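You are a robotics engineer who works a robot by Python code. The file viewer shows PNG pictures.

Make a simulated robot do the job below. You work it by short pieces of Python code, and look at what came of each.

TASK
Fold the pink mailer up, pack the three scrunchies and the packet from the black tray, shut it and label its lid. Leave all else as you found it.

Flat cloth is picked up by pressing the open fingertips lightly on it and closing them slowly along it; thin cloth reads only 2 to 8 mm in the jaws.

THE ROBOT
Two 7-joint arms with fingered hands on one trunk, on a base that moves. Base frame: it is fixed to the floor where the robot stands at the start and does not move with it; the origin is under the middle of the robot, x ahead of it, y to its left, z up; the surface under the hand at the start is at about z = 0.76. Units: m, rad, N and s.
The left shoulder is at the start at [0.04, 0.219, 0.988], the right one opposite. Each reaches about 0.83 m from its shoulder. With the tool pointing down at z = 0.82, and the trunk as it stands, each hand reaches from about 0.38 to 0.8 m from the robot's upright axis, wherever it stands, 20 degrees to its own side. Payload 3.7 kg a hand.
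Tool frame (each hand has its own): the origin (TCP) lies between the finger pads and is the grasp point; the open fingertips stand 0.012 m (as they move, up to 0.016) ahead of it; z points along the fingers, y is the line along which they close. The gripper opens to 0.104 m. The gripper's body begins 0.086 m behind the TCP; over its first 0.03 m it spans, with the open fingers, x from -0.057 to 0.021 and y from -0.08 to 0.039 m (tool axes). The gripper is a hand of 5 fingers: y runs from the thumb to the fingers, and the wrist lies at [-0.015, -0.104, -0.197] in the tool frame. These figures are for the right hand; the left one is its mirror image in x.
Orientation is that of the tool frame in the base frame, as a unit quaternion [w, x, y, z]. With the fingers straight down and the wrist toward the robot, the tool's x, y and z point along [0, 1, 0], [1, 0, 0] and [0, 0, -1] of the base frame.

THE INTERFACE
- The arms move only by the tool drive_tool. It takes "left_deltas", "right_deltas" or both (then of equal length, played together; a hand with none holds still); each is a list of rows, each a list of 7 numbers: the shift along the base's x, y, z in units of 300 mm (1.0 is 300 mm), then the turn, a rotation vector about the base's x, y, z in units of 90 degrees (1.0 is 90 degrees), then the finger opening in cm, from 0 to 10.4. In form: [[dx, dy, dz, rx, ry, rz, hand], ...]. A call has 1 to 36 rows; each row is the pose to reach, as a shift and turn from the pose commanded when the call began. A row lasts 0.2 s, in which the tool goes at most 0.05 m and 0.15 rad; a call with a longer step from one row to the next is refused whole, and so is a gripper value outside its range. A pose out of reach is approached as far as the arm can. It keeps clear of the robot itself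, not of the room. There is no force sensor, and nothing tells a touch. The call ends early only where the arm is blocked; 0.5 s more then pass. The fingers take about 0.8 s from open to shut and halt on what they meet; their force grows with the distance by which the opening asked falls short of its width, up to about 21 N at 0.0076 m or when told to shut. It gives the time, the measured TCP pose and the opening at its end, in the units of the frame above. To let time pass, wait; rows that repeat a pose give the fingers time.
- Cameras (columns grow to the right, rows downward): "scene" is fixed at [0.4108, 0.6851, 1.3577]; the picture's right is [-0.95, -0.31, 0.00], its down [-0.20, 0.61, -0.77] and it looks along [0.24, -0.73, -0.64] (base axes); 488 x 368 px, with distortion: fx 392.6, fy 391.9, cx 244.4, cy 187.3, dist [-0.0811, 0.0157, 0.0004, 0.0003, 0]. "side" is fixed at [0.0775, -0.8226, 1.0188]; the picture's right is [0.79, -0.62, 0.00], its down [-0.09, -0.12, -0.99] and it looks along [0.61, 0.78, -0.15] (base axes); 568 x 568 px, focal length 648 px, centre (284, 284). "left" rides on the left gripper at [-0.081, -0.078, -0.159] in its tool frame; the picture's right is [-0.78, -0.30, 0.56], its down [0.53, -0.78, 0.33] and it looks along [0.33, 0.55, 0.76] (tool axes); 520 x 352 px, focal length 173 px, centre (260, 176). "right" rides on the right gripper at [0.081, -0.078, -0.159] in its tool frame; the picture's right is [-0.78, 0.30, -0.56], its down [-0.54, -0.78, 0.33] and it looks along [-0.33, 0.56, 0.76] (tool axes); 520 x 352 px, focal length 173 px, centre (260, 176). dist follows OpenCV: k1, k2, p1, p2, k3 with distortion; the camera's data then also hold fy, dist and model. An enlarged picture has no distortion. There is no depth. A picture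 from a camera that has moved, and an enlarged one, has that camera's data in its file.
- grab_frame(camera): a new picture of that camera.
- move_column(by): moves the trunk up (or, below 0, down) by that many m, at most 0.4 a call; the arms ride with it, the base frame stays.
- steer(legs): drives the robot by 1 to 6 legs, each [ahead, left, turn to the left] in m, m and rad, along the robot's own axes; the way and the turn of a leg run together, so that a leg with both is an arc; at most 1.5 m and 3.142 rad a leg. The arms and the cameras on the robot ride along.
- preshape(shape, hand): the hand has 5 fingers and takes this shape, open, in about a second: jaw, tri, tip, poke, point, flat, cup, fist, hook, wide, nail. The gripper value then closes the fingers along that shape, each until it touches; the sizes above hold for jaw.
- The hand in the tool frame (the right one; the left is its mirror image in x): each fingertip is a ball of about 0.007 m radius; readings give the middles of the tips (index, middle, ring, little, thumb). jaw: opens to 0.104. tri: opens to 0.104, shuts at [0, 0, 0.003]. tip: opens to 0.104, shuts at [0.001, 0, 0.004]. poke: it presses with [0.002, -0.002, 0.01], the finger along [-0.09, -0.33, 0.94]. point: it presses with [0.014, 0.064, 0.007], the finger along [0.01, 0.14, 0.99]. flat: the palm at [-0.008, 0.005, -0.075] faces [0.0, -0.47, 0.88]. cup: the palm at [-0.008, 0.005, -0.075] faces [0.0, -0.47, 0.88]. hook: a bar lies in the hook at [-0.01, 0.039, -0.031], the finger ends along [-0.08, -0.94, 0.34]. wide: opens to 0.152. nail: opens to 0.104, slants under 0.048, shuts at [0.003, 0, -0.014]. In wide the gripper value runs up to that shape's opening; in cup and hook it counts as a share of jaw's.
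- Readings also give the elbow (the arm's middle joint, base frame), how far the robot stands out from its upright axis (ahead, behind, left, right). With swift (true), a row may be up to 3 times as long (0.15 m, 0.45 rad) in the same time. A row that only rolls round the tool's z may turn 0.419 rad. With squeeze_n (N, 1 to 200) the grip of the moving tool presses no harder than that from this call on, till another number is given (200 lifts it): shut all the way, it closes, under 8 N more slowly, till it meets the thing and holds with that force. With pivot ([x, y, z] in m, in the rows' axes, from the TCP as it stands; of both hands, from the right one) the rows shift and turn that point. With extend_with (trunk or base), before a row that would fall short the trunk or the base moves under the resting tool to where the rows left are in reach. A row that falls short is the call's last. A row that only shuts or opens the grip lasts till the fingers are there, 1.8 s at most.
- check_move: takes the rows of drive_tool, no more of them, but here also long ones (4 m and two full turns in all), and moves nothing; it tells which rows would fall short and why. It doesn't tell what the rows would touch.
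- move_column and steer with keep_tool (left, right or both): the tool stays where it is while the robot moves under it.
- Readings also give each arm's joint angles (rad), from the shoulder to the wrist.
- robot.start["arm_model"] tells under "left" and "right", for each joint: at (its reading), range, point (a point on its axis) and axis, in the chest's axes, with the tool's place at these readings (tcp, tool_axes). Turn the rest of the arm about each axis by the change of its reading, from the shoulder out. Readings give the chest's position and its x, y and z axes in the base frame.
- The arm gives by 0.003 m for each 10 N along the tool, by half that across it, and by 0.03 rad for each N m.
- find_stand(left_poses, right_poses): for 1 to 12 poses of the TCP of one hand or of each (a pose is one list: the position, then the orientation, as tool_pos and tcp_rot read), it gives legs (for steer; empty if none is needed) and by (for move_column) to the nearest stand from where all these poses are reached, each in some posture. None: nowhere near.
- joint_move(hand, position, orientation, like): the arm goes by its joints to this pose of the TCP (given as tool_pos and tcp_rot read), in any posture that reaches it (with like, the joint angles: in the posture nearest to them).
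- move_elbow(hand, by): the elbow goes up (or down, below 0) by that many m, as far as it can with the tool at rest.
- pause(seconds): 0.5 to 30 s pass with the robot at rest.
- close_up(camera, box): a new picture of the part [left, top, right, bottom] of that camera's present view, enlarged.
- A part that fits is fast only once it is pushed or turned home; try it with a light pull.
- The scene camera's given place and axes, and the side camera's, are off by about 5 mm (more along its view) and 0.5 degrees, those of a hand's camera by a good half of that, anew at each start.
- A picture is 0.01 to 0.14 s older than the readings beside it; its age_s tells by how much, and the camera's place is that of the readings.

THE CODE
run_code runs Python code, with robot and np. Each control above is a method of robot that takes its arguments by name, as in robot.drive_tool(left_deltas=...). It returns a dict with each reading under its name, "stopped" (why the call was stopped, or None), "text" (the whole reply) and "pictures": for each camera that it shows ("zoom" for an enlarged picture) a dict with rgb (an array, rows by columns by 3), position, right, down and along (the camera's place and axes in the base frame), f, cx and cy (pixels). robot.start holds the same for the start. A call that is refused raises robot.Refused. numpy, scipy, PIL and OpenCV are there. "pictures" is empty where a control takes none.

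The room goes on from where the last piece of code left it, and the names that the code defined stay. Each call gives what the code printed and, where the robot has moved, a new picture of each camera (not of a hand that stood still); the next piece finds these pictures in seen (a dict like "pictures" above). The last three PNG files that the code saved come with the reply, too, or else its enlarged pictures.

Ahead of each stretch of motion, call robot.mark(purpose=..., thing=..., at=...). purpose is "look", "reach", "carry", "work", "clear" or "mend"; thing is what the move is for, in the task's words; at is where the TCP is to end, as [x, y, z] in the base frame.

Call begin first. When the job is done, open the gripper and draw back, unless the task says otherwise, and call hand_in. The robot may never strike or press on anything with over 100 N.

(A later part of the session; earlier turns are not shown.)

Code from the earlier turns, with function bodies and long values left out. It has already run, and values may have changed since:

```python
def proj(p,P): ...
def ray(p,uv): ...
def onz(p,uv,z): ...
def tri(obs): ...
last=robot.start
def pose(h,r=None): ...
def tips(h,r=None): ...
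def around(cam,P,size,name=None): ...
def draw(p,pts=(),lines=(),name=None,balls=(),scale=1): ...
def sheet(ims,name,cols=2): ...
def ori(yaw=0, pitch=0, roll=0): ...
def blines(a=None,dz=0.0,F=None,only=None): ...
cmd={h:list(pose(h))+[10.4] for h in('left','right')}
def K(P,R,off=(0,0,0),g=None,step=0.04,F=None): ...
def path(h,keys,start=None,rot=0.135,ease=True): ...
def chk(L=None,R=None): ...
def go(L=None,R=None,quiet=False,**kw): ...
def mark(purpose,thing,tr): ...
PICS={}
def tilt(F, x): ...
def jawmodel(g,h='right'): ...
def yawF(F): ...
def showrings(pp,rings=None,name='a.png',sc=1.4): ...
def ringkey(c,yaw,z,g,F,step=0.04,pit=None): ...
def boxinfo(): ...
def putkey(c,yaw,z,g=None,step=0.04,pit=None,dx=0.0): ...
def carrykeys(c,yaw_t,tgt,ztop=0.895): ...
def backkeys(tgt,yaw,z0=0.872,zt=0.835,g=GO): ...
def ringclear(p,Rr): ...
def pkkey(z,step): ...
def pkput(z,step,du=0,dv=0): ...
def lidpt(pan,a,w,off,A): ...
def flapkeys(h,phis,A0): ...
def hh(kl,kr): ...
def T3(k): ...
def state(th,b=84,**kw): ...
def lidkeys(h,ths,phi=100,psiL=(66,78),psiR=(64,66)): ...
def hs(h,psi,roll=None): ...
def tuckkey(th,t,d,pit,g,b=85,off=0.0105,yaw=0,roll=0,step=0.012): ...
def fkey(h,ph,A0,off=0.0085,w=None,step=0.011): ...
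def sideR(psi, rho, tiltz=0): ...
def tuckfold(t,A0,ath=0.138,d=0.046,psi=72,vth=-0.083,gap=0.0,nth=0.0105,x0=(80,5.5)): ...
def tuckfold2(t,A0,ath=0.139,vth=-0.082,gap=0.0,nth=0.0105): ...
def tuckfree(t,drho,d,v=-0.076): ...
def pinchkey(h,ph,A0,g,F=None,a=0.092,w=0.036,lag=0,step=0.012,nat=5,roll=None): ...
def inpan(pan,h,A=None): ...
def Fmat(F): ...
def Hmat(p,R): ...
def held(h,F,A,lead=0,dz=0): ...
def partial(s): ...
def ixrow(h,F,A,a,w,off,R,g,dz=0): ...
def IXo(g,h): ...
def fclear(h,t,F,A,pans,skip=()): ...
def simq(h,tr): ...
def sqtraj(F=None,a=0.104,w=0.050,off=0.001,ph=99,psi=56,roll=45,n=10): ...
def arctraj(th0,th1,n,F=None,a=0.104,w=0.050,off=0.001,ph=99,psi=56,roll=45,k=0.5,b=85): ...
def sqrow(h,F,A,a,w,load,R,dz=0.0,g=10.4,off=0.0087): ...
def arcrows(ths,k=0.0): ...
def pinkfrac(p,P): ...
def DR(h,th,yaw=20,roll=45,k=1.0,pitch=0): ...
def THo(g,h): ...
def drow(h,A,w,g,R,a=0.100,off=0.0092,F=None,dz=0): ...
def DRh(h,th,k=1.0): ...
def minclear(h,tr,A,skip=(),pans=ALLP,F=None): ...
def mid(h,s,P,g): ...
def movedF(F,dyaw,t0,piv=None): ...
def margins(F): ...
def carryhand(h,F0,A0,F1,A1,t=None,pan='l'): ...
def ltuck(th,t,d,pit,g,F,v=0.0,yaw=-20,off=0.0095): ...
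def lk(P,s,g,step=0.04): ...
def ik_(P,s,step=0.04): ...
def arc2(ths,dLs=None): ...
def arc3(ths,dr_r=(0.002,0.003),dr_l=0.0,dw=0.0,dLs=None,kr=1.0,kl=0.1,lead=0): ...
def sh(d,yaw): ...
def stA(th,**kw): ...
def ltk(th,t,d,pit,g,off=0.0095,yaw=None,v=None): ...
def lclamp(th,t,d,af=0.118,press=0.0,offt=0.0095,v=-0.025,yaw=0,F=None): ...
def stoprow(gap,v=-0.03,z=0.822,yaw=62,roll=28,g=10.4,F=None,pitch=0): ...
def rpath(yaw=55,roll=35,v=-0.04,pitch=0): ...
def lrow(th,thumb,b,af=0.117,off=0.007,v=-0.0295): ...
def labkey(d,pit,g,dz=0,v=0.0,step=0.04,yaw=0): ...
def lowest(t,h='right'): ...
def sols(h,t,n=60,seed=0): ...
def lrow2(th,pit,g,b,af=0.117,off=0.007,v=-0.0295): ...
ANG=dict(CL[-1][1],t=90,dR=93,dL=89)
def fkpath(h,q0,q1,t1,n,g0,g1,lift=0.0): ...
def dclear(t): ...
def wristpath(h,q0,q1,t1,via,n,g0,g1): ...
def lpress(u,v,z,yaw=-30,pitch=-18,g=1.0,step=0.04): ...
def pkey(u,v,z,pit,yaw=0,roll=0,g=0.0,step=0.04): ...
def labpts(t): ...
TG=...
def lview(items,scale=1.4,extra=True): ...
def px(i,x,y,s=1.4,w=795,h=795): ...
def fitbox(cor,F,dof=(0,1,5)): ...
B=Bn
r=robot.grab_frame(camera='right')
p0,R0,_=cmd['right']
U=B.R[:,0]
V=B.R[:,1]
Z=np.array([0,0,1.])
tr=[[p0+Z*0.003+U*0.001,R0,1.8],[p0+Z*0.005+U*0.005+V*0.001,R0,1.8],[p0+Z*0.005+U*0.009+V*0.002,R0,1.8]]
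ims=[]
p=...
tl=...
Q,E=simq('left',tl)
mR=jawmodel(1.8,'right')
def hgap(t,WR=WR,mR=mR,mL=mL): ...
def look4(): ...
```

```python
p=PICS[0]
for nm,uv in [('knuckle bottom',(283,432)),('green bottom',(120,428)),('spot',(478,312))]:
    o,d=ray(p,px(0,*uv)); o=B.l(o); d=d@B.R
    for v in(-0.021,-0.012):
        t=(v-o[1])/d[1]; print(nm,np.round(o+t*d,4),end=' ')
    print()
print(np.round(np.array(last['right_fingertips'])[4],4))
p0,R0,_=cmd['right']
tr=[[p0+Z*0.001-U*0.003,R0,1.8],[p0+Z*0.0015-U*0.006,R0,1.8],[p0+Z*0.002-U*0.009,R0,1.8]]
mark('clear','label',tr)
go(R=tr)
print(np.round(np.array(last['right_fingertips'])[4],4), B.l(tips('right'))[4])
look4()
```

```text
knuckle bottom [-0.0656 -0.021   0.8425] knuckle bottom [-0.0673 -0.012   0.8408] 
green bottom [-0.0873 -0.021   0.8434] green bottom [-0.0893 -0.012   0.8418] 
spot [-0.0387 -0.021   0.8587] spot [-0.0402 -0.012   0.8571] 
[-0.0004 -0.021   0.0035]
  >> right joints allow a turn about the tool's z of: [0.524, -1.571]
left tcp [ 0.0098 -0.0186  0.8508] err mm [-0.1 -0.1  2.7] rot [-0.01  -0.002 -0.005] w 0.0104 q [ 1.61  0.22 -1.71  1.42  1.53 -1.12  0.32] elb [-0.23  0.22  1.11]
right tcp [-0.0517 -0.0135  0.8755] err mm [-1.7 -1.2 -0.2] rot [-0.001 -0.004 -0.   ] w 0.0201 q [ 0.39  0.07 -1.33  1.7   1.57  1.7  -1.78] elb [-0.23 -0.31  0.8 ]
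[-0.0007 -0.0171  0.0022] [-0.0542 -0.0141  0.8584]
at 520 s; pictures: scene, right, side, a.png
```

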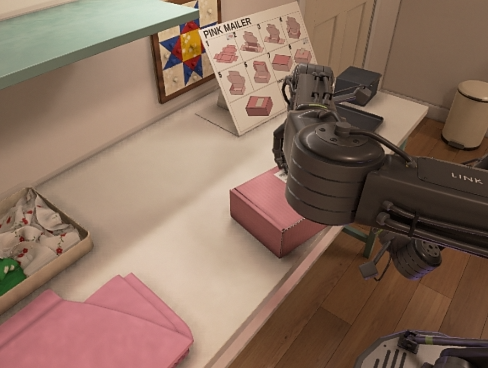

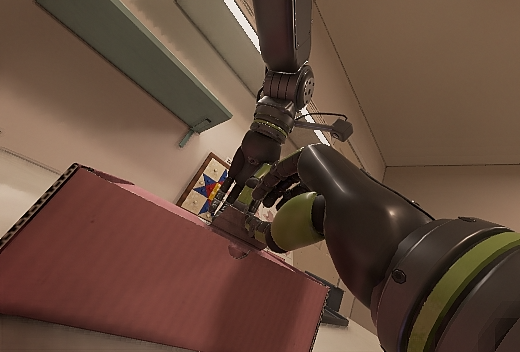

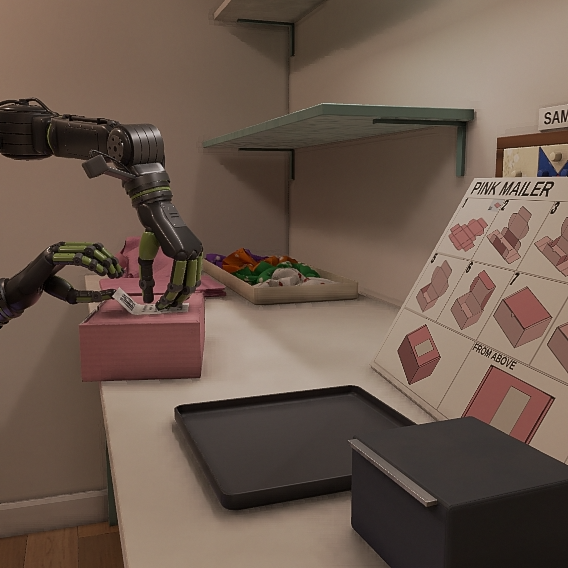

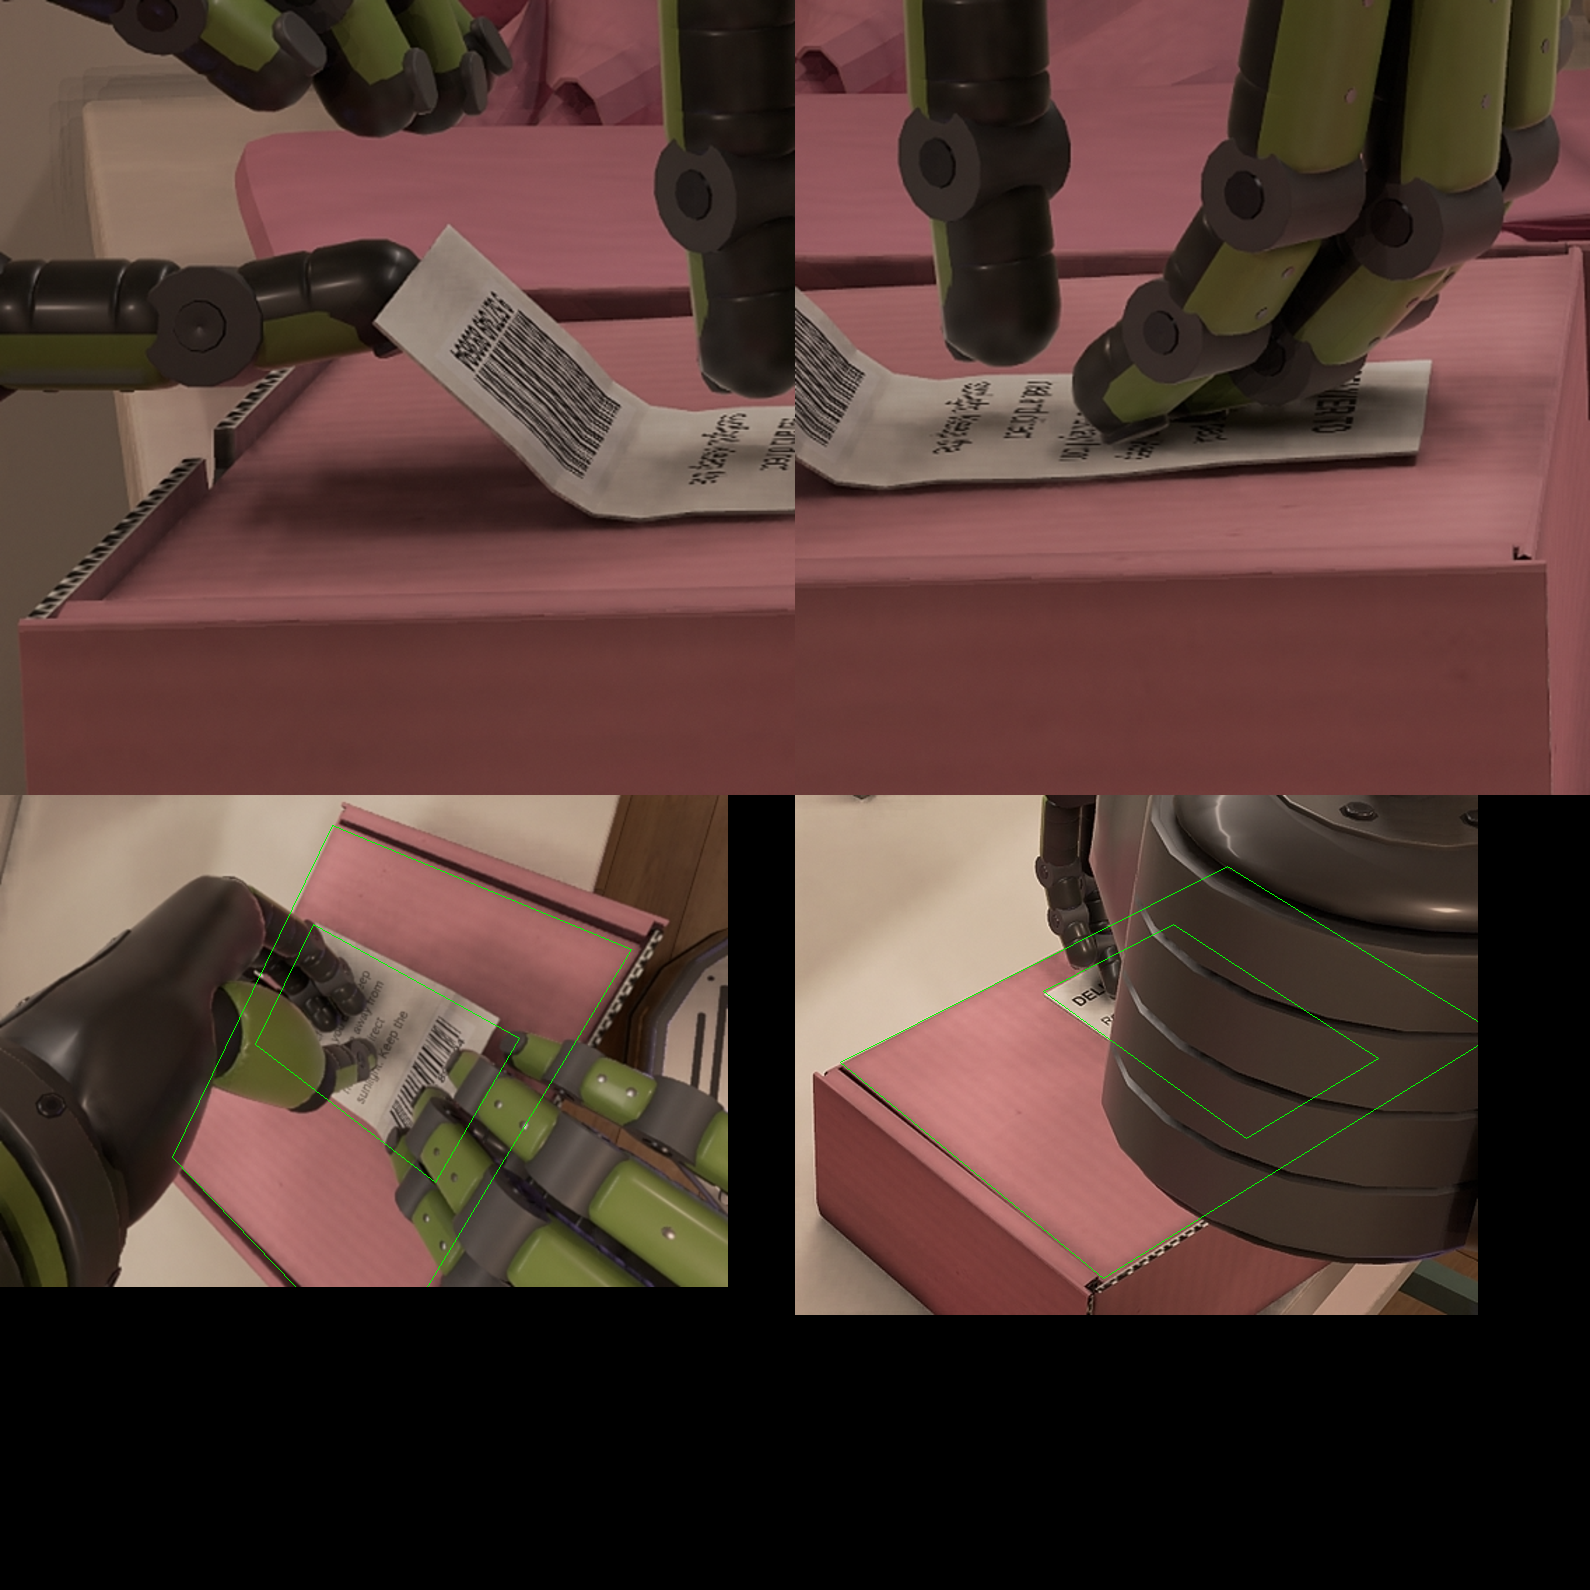

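```python
def rpush(u,v,z,pit=74,yaw=0,g=0.8,step=0.04):
    # middle between index and middle fingertip centres
    return K((u,v,z),ori(yaw,pit,0),(-0.0025,g/200+0.0073,0.0038),g=g,step=step)
t0=cmd['right']; c0=B.l(t0[0]+t0[1]@np.array([-0.0025,0.009+0.0073,0.0038])); print(c0)
keys=[rpush(c0[0]-0.018,c0[1],c0[2]+0.001,g=1.8,step=0.010),rpush(-0.092,-0.019,0.883,g=1.8,step=0.025),rpush(-0.105,-0.026,0.853,g=1.3,step=0.03),rpush(-0.099,-0.030,0.820,g=0.8,step=0.025)]
tr=path('right',keys); Q,E=simq('right',tr); print(len(tr),E); print(np.round(Q[[0,len(Q)//2,-1]],2)); print([t[2] for t in tr])
def boxgap(t,h='right'):
    m=jawmodel(t[2],h); W=B.l(m[0]@t[1].T+t[0]); d=np.linalg.norm(np.maximum(np.abs(W-[0,0,0.7995])-[0.0785,0.121,0.039],0),axis=1)-m[1]; i=d.argmin(); return round(d[i]*1000),m[3][m[2][i]]
print([boxgap(t) for t in tr]); print([lowest(t) for t in tr])
tp=path('right',[rpush(-0.035,-0.030,0.820,step=0.015)],start=tr[-1]); print([lowest(t) for t in tp])
chk(R=tr+tp)
```

```text
[-0.0419 -0.015   0.8903]
6 1.2760857011658501e-05
[[ 0.36  0.06 -1.31  1.7   1.55  1.67 -1.78]
 [ 0.2   0.04 -1.34  1.71  1.39  1.67 -1.75]
 [ 0.14  0.05 -1.3   1.58  1.35  1.66 -1.61]]
[1.8, 1.8, 1.8, 1.4889470554553164, 1.0323079103879897, 0.8]
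[(6, 'th2'), (9, 'th2'), (14, 'th'), (25, 'th'), (18, 'mid'), (13, 'mid')]
[(78, 'th3'), (81, 'th3'), (86, 'th2'), (76, 'th'), (53, 'th'), (40, 'th')]
[(35, 'th'), (29, 'th2'), (25, 'th2'), (18, 'th3'), (14, 'th3')]
11 rows; every row is in reach
right fingertips at the last pose, as now bent (base frame): [[0.458, 0.046, 0.825], [0.448, 0.032, 0.825], [0.436, 0.019, 0.827], [0.419, 0.013, 0.832], [0.445, 0.047, 0.794]]
at 520 s; pictures: scene, side
```

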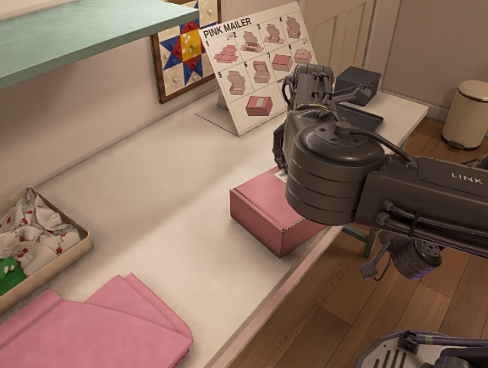

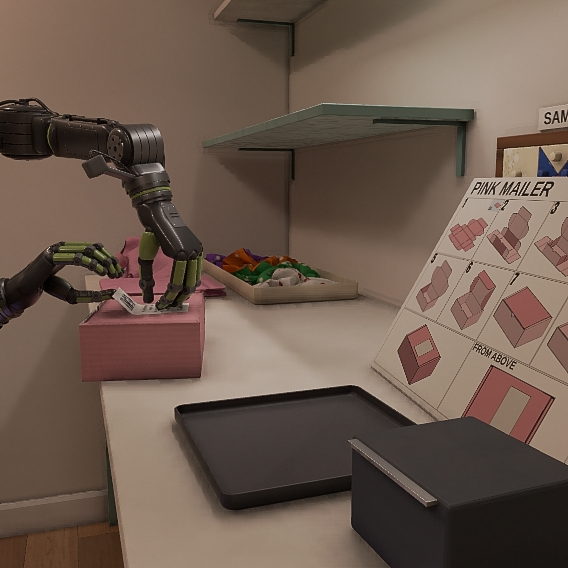

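```python
keys=[rpush(c0[0]-0.018,c0[1],c0[2]+0.001,g=1.8,step=0.010),rpush(-0.092,-0.019,0.884,g=1.8,step=0.025),rpush(-0.104,-0.026,0.856,g=1.3,step=0.028),rpush(-0.097,-0.030,0.824,g=0.8,step=0.022)]
tr=path('right',keys); n=len(tr)
for t,g_ in zip(tr,[1.8]*(n-3)+[1.46,1.13,0.8]): t[2]=g_
print(n,[boxgap(t) for t in tr])
mark('clear','label',tr[:3]); 
mark('reach','pink mailer',tr)
go(R=tr)
print(B.l(tips('right')))
look4()
```

```text
6 [(6, 'th2'), (9, 'th2'), (16, 'th'), (25, 'th'), (16, 'mid'), (11, 'mid')]
  >> right joints allow a turn about the tool's z of: [0.524, -1.745]
left tcp [ 0.0101 -0.0185  0.8511] err mm [0.2 0.  3. ] rot [-0.011 -0.001 -0.003] w 0.0093 q [ 1.61  0.22 -1.71  1.42  1.53 -1.12  0.32] elb [-0.23  0.22  1.11]
right tcp [-0.1055 -0.027   0.8142] err mm [-1.7  0.5  0. ] rot [-0.002 -0.004 -0.004] w 0.0112 q [ 0.23  0.07 -1.39  1.59  1.43  1.75 -1.64] elb [-0.27 -0.33  0.79]
[[-0.0992 -0.0215  0.8238]
 [-0.1    -0.038   0.8234]
 [-0.1024 -0.0536  0.8251]
 [-0.1132 -0.0702  0.8313]
 [-0.1067 -0.0274  0.8031]]
at 521 s; pictures: scene, right, side, a.png
```

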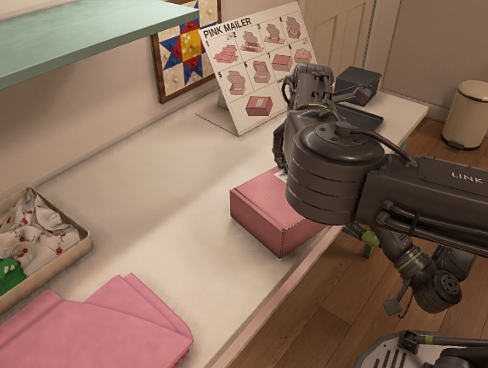

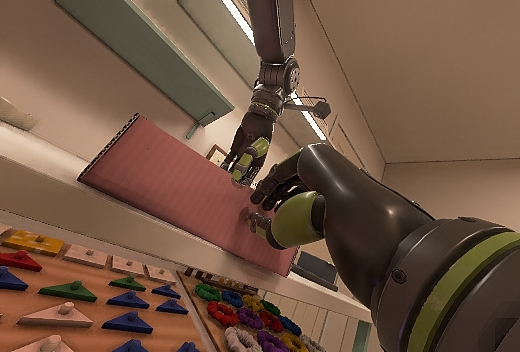

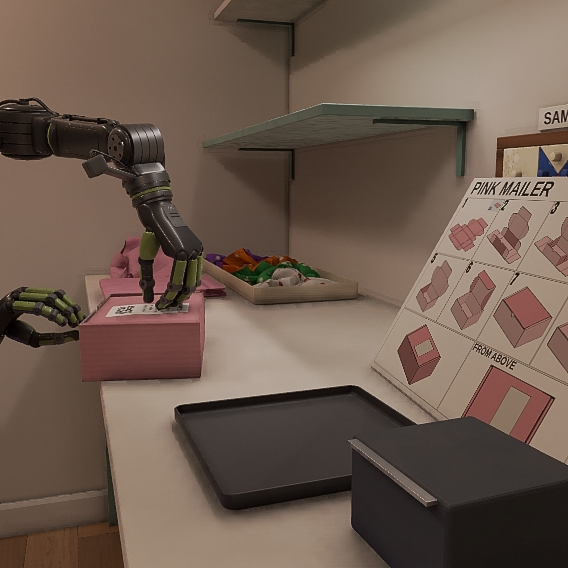

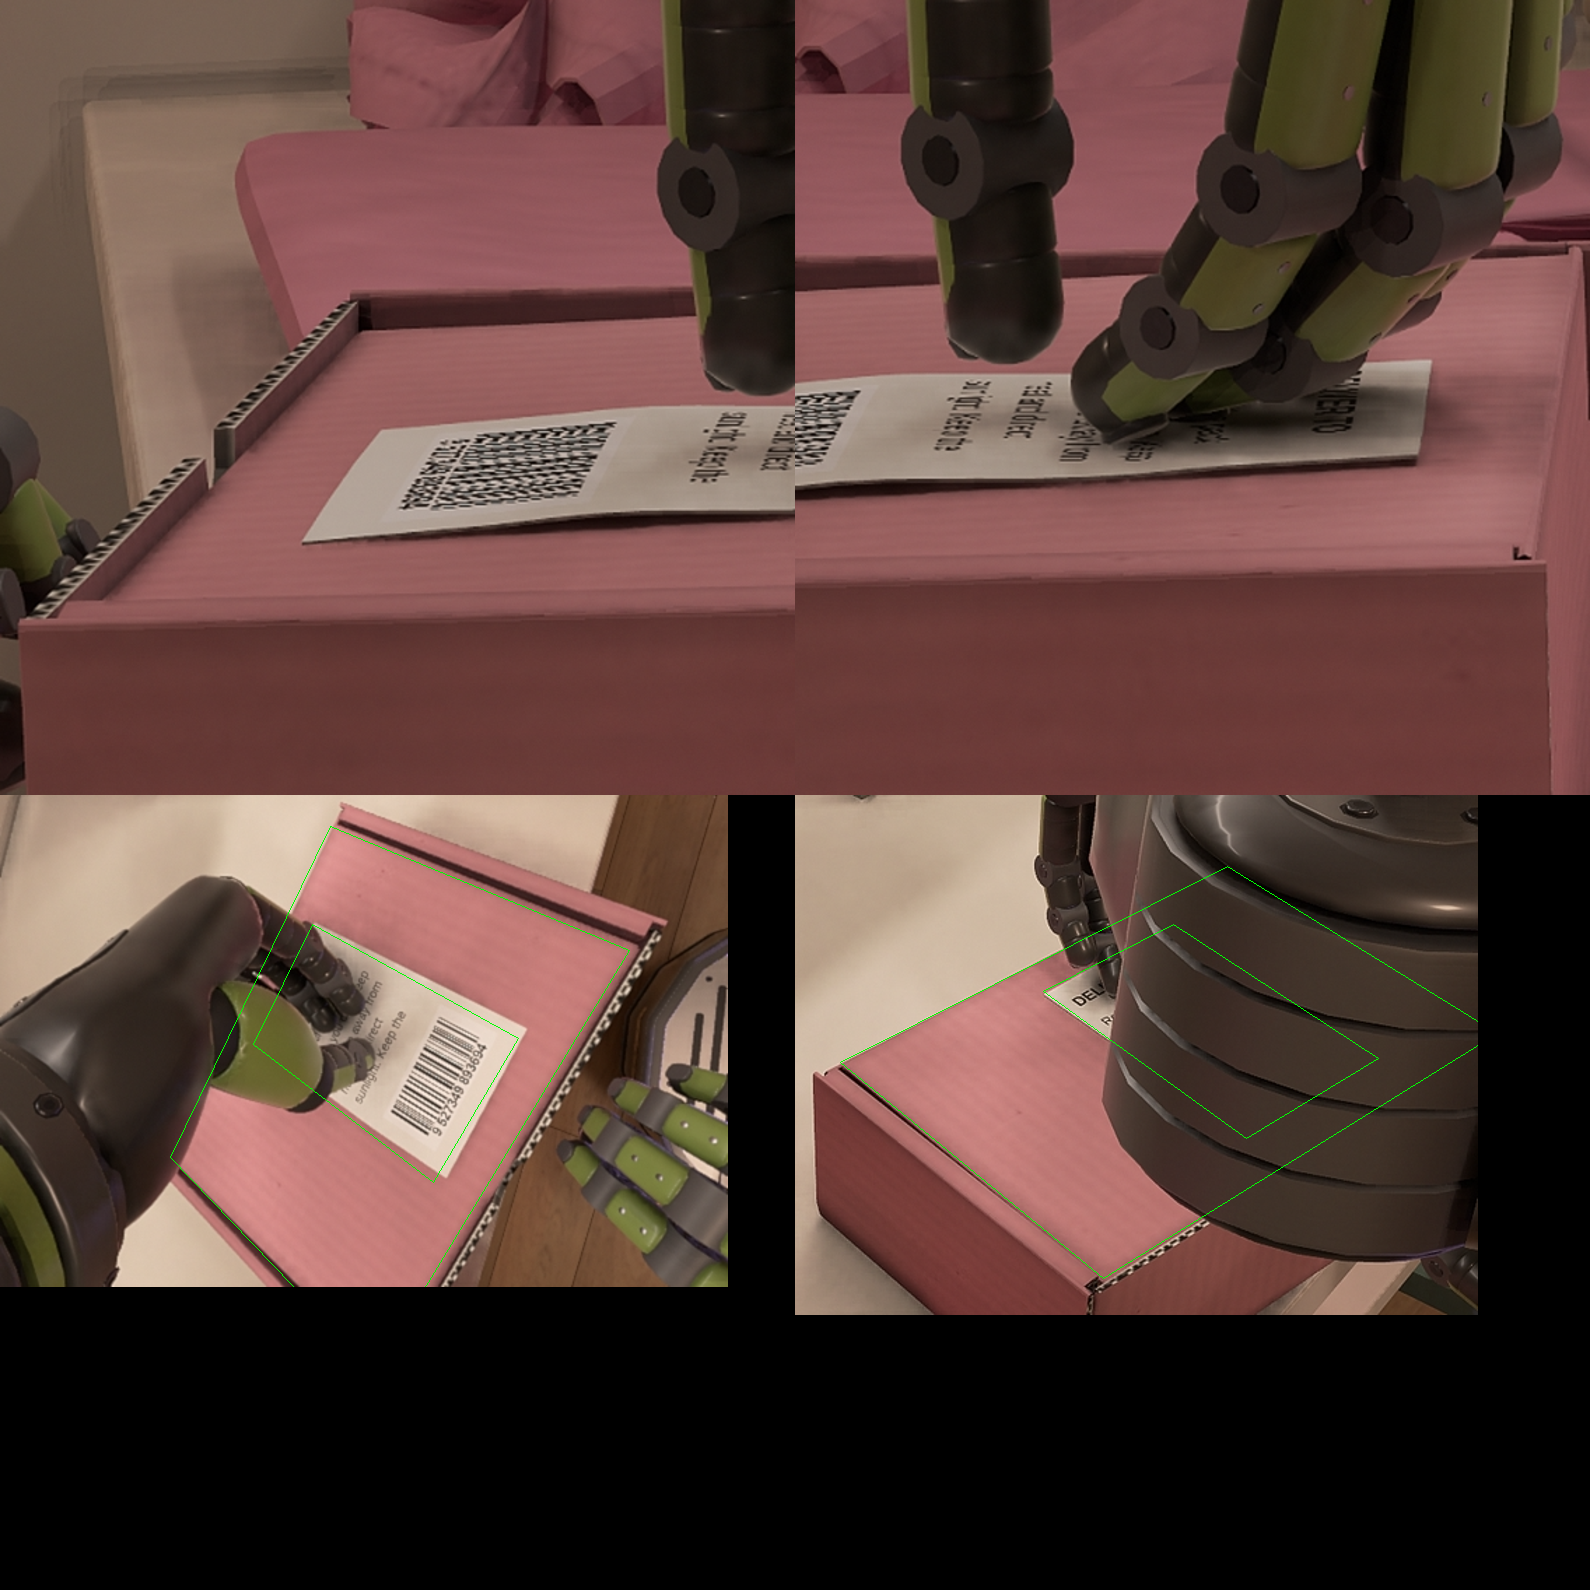

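```python
tp=path('right',[rpush(-0.088,-0.029,0.824,step=0.006),rpush(-0.080,-0.029,0.824,step=0.007),rpush(-0.032,-0.029,0.824,step=0.012)])
tl=path('left',[lpress(0.016,-0.029,0.852,step=0.010),lpress(0.013,-0.031,0.858,step=0.008)])
tp=[list(cmd['right'])]+tp
print(len(tp),len(tl),lowest(tp[-1]))
mR=jawmodel(0.8,'right'); print(hgap(tl[-1],WR=mR[0]@tp[-1][1].T+tp[-1][0],mR=mR))
mark('mend','pink mailer',tp)
go(L=tl,R=tp)
print(B.l(tips('right')))
ims=[]
for i,(cam,P,s_) in enumerate([('scene',(0.05,0.02,0.82),170),('side',(0.05,-0.02,0.82),180),('left',(0.04,-0.02,0.84),340),('right',(-0.02,0.0,0.80),400)]):
    p=around(cam,B.w(P),s_); PICS[i]=p; ims.append(draw(p,scale=1.4))
sheet(ims,'a.png',2)
```

```text
8 2 (17, 'th3')
(29, 'th', 'ix2')
  >> left joints allow a turn about the tool's z of: [1.222, -1.92]
  >> right joints allow a turn about the tool's z of: [0.698, -1.745]
left tcp [ 0.0071 -0.0196  0.8662] err mm [0.2 1.  0.9] rot [-0.007  0.001 -0.005] w 0.0084 q [ 1.63  0.23 -1.7   1.44  1.54 -1.15  0.34] elb [-0.23  0.22  1.12]
right tcp [-0.0396 -0.0273  0.8136] err mm [-0.9 -0.8 -0.6] rot [-0.002 -0.004  0.   ] w 0.0059 q [ 0.32  0.11 -1.31  1.56  1.54  1.66 -1.57] elb [-0.24 -0.33  0.8 ]
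[[-0.0318 -0.0215  0.8224]
 [-0.0332 -0.038   0.8234]
 [-0.0365 -0.0539  0.8245]
 [-0.0472 -0.0706  0.8307]
 [-0.0406 -0.027   0.8014]]
at 523 s; pictures: scene, right, left, side, a.png
```

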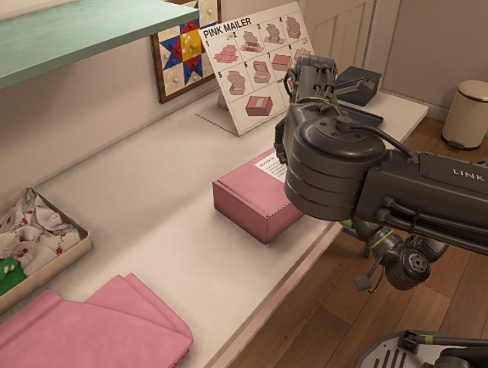

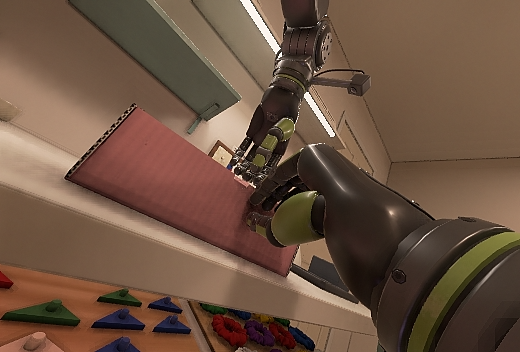

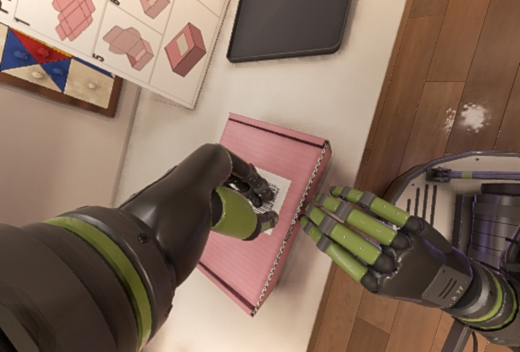

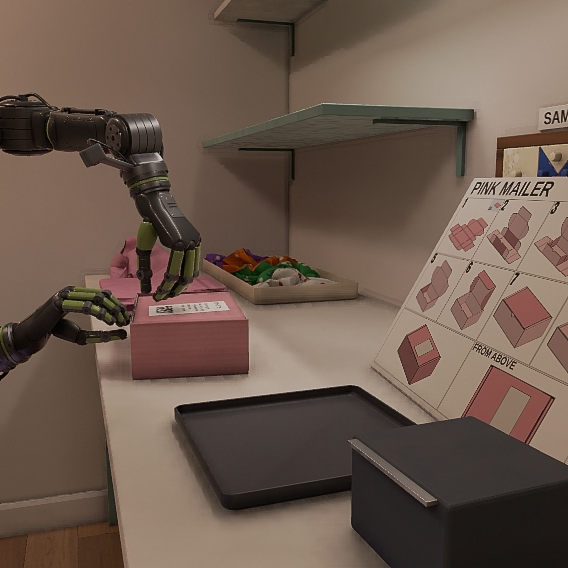

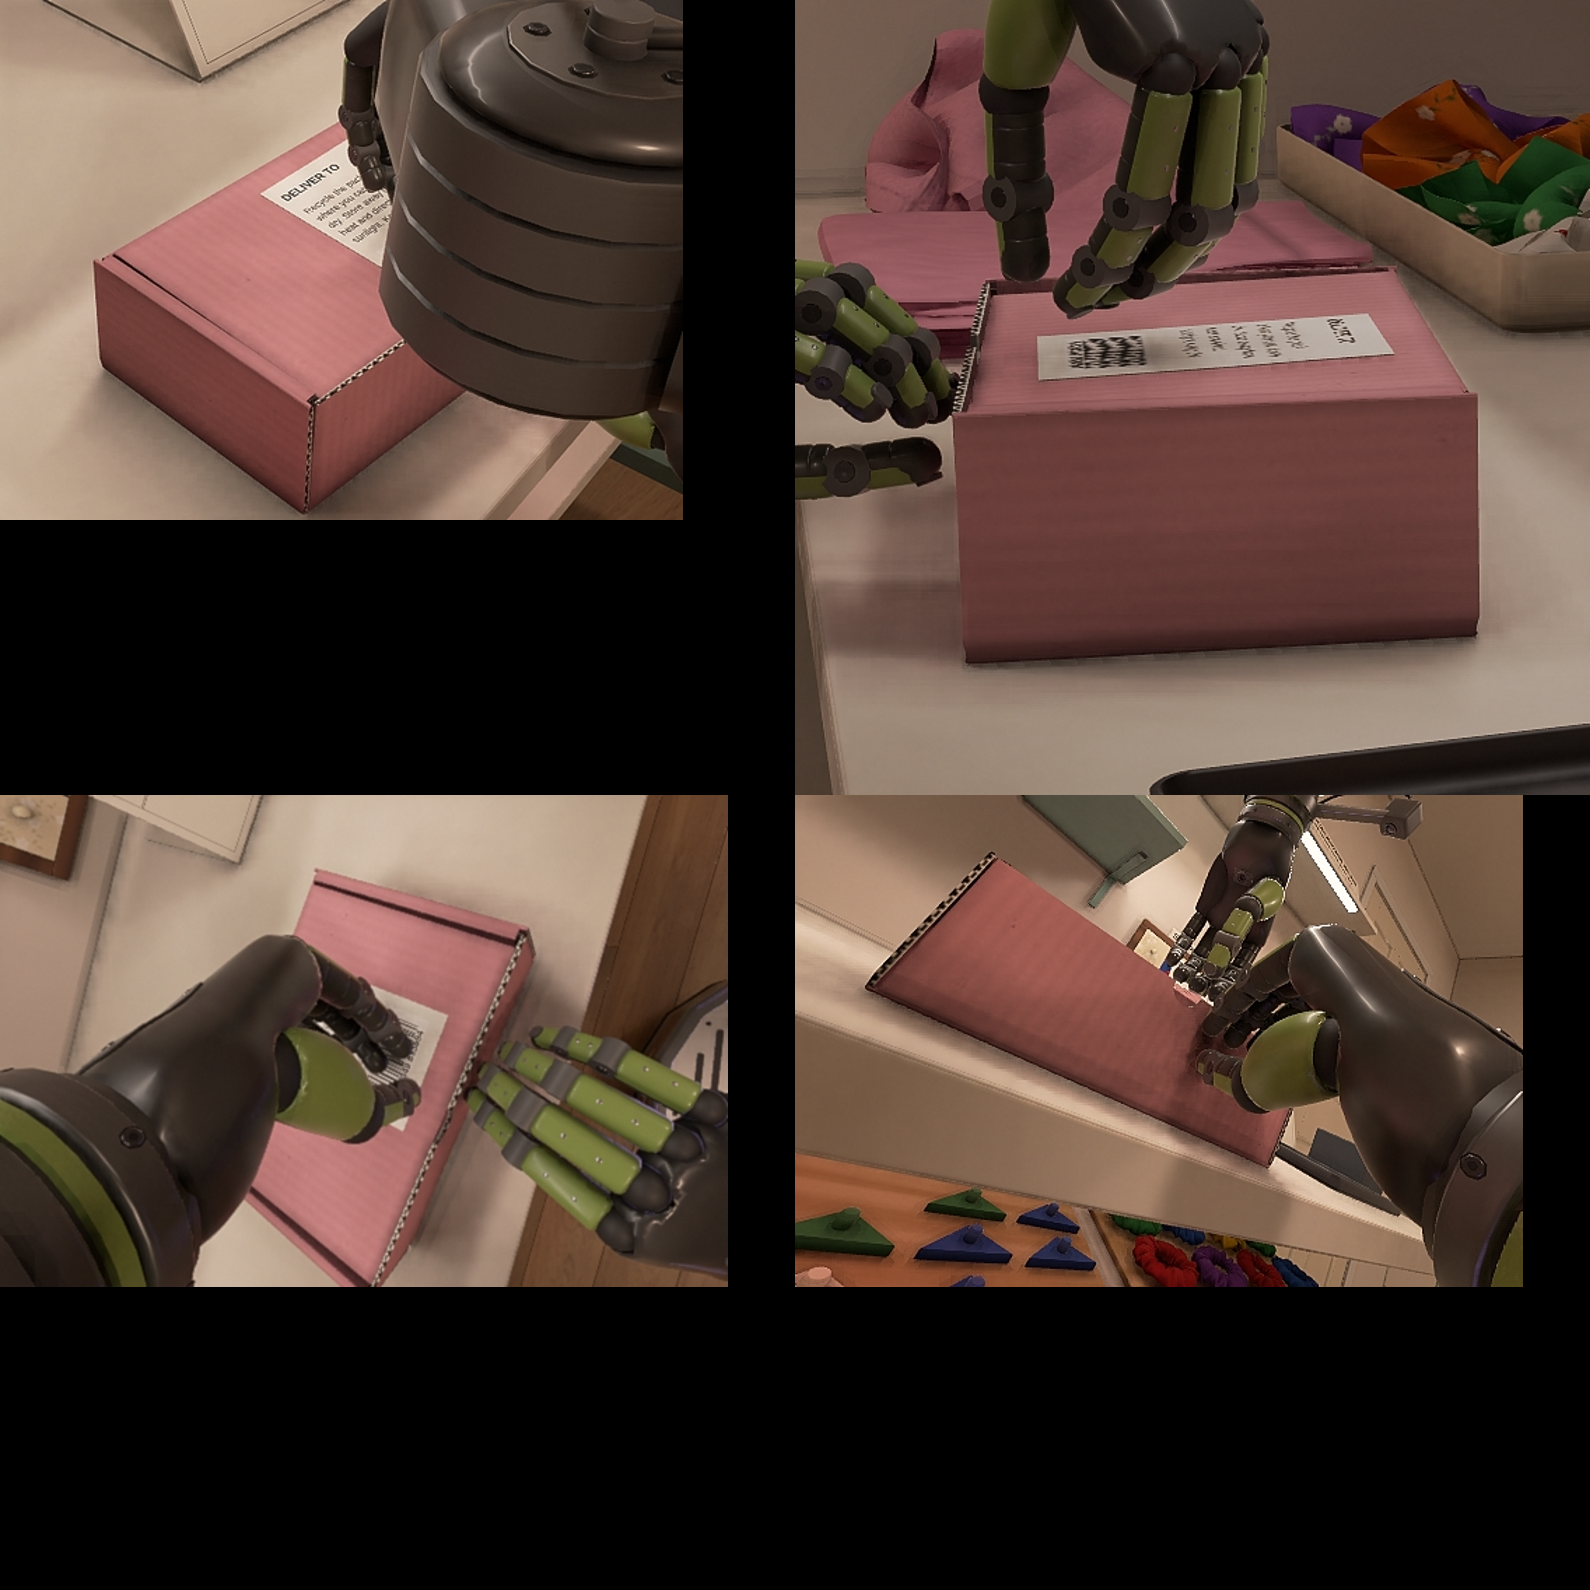

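```python
cor=[(0,(94,261),(0.0776,0.121,0.8385)),(0,(310,405),(-0.0776,0.121,0.8385)),(0,(101,363),(0.0776,0.121,0.7605)),(0,(304,513),(-0.0776,0.121,0.7605)),
     (1,(953,417),(-0.0776,-0.121,0.8385)),(1,(1477,395),(0.0776,-0.121,0.8385)),(1,(967,661),(-0.0776,-0.121,0.7605)),(1,(1477,634),(0.0776,-0.121,0.7605)),
     (2,(316,869),(0.0776,-0.121,0.8385)),(2,(527,930),(-0.0776,-0.121,0.8385))]
Bp=B; x=fitbox(cor,Bp); B=tilt(Bp,x); boxinfo()
for k,(i,uv) in {'NR':(1,(1039,380)),'FR':(1,(1393,353)),'FL':(1,(1367,313)),'NL':(1,(1036,337)),'FLs':(0,(261,193)),'NRl':(2,(448,1015)),'NLl':(2,(403,1131))}.items():
    print(k,np.round(B.l(onz(PICS[i],px(i,*uv),0.8375)),4))
print(tri([(PICS[1],px(1,1039,380)),(PICS[2],px(2,448,1015))]))
for o in ([(1,(1039,380)),(2,(448,1015))],[(1,(1036,337)),(2,(403,1131))],[(1,(1367,313)),(0,(261,193))]):
    X,e=tri([(PICS[i],px(i,*uv)) for i,uv in o]); print(np.round(B.l(X),4),np.round(e,4))
print(B.l(tips('left'))); print(B.l(tips('right')))
look4()
```

```text
[0.0523 0.0064 0.     0.     0.     5.0499] [ 0.3 -2.4 -0.3  0.4  0.2  1.4 -0.3  2.2 -0.4 -1.2 -0.8 -0.6 -1.5  2.  -0.   2.  -2.7 -1.2 -1.3 -0.5]
box [ 0.0146 -0.0579  0.7615] -5.0 margins [0.04, 0.073]
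NR [-0.0538 -0.0718  0.8375]
FR [ 0.0594 -0.0487  0.8375]
FL [0.057  0.0256 0.8375]
NL [-0.0569  0.0013  0.8375]
FLs [0.0575 0.0174 0.8375]
NRl [-0.057  -0.0621  0.8375]
NLl [-0.0595  0.0121  0.8375]
(array([ 0.4685, -0.0068,  0.8351]), [0.0011065804408705944, 0.0011065804408706035])
[-0.0552 -0.0618  0.8351] [0.0011 0.0011]
[-0.058   0.0133  0.835 ] [0.0007 0.0007]
[0.0564 0.0186 0.8388] [0. 0.]
[[-0.0433 -0.0328  0.8582]
 [-0.0322 -0.0184  0.8582]
 [-0.0211 -0.006   0.8613]
 [-0.0079  0.0022  0.872 ]
 [-0.0579 -0.0146  0.8671]]
[[-0.0862 -0.0204  0.8224]
 [-0.0891 -0.0367  0.8234]
 [-0.0938 -0.0523  0.8245]
 [-0.1059 -0.0679  0.8307]
 [-0.0955 -0.025   0.8014]]
at 523 s; pictures: a.png
```

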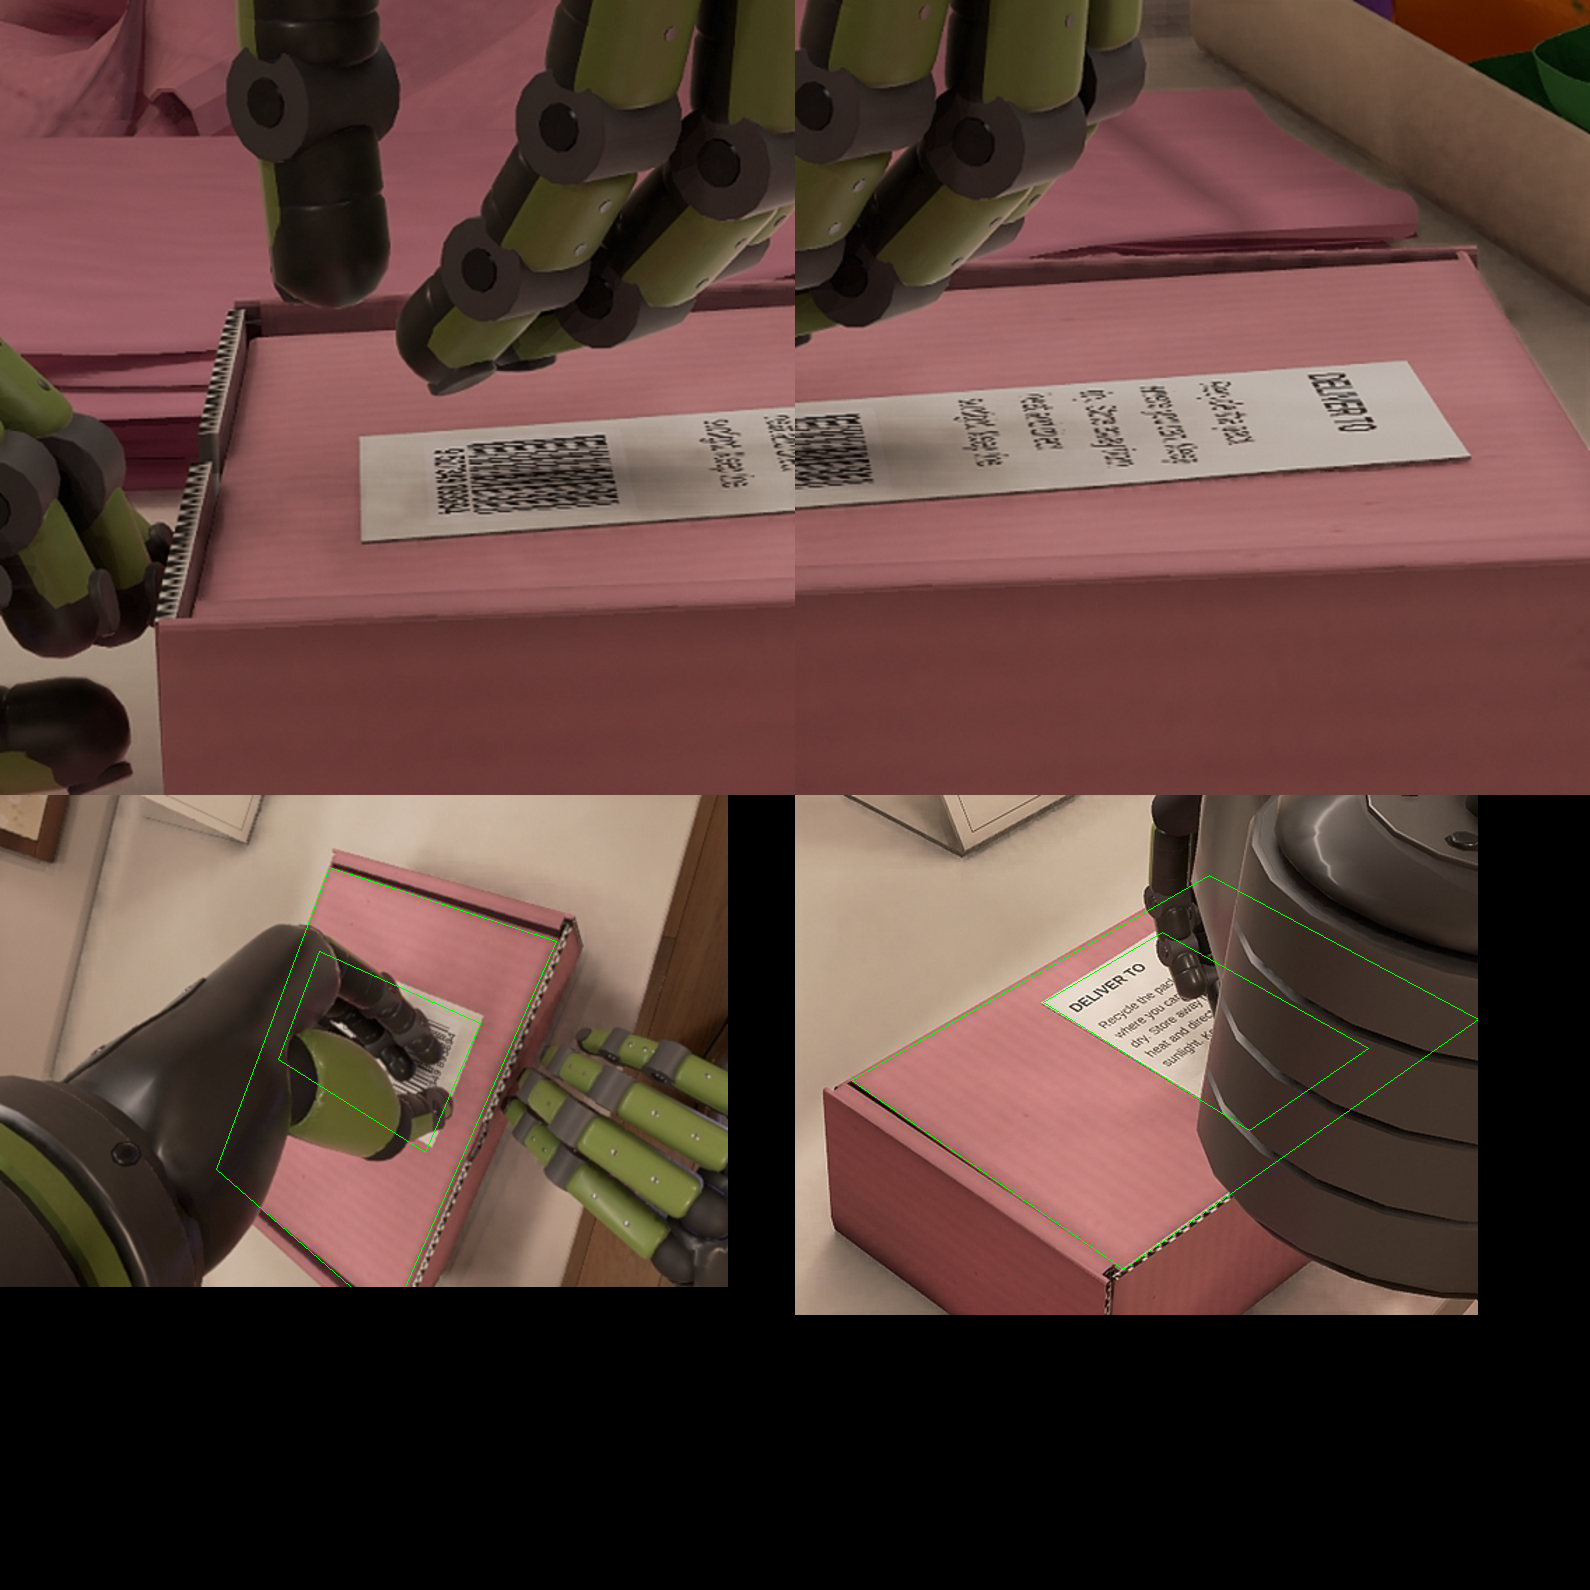

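```python
def zc(u): return 0.8435+0.025*u
def T_(k): return [k['p'],k['R'],1.0]
def pat(u,v,prev=None,d=0.0032,yaw=-30):
    out=[]
    if prev is not None:
        out.append(T_(lpress(prev[0],prev[1],zc(prev[0])+0.006,yaw)))
        out.append(T_(lpress(0.45*prev[0]+0.55*u,0.45*prev[1]+0.55*v,zc(0.5*(u+prev[0]))+0.011,yaw)))
    out+= [T_(lpress(u,v,zc(u)+0.006,yaw)),T_(lpress(u,v,zc(u)-0.001,yaw)),T_(lpress(u,v,zc(u)-d,yaw)),T_(lpress(u,v,zc(u)-d,yaw))]
    return out
PP=[(-0.043,-0.047),(-0.005,-0.046),(0.034,-0.044)]
tl=[T_(lpress(-0.043,-0.041,0.856,-32.5))]+pat(*PP[0])+pat(*PP[1],prev=PP[0])+pat(*PP[2],prev=PP[1])
Q,E=simq('left',tl); print(len(tl),E,np.round(Q[[0,-1]],2))
mR=jawmodel(0.8,'right'); WR=mR[0]@cmd['right'][1].T+cmd['right'][0]; print(min(hgap(t,WR=WR,mR=mR) for t in tl), boxgap(tl[3],'left'))
mark('work','label',tl)
go(L=tl)
print(B.l(tips('left')))
look4()
```

```text
17 4.485749418918523e-06 [[ 1.63  0.21 -1.7   1.44  1.51 -1.16  0.41]
 [ 1.51  0.   -1.56  0.96  1.46 -1.21  0.16]]
(20, 'th', 'mid2') (-7, 'mid')
  >> left joints allow a turn about the tool's z of: [0.524, -1.222]
left tcp [ 0.0294 -0.0364  0.8519] err mm [ 1.4 -2.8  3.5] rot [-0.006 -0.006 -0.002] w 0.0093 q [ 1.56  0.   -1.66  0.96  1.56 -1.15  0.17] elb [-0.24  0.16  1.09]
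right tcp [-0.0942 -0.0258  0.8133] err mm [-0.6 -1.  -0.9] rot [-0.001 -0.004 -0.001] w 0.0079 q [ 0.31  0.11 -1.31  1.55  1.54  1.66 -1.56] elb [-0.32 -0.31  0.8 ]
[[ 0.0328 -0.0461  0.8453]
 [ 0.0442 -0.0316  0.844 ]
 [ 0.0541 -0.0182  0.8471]
 [ 0.0664 -0.0088  0.858 ]
 [ 0.0181 -0.0301  0.8527]]
at 527 s; pictures: scene, left, side, a.png
```

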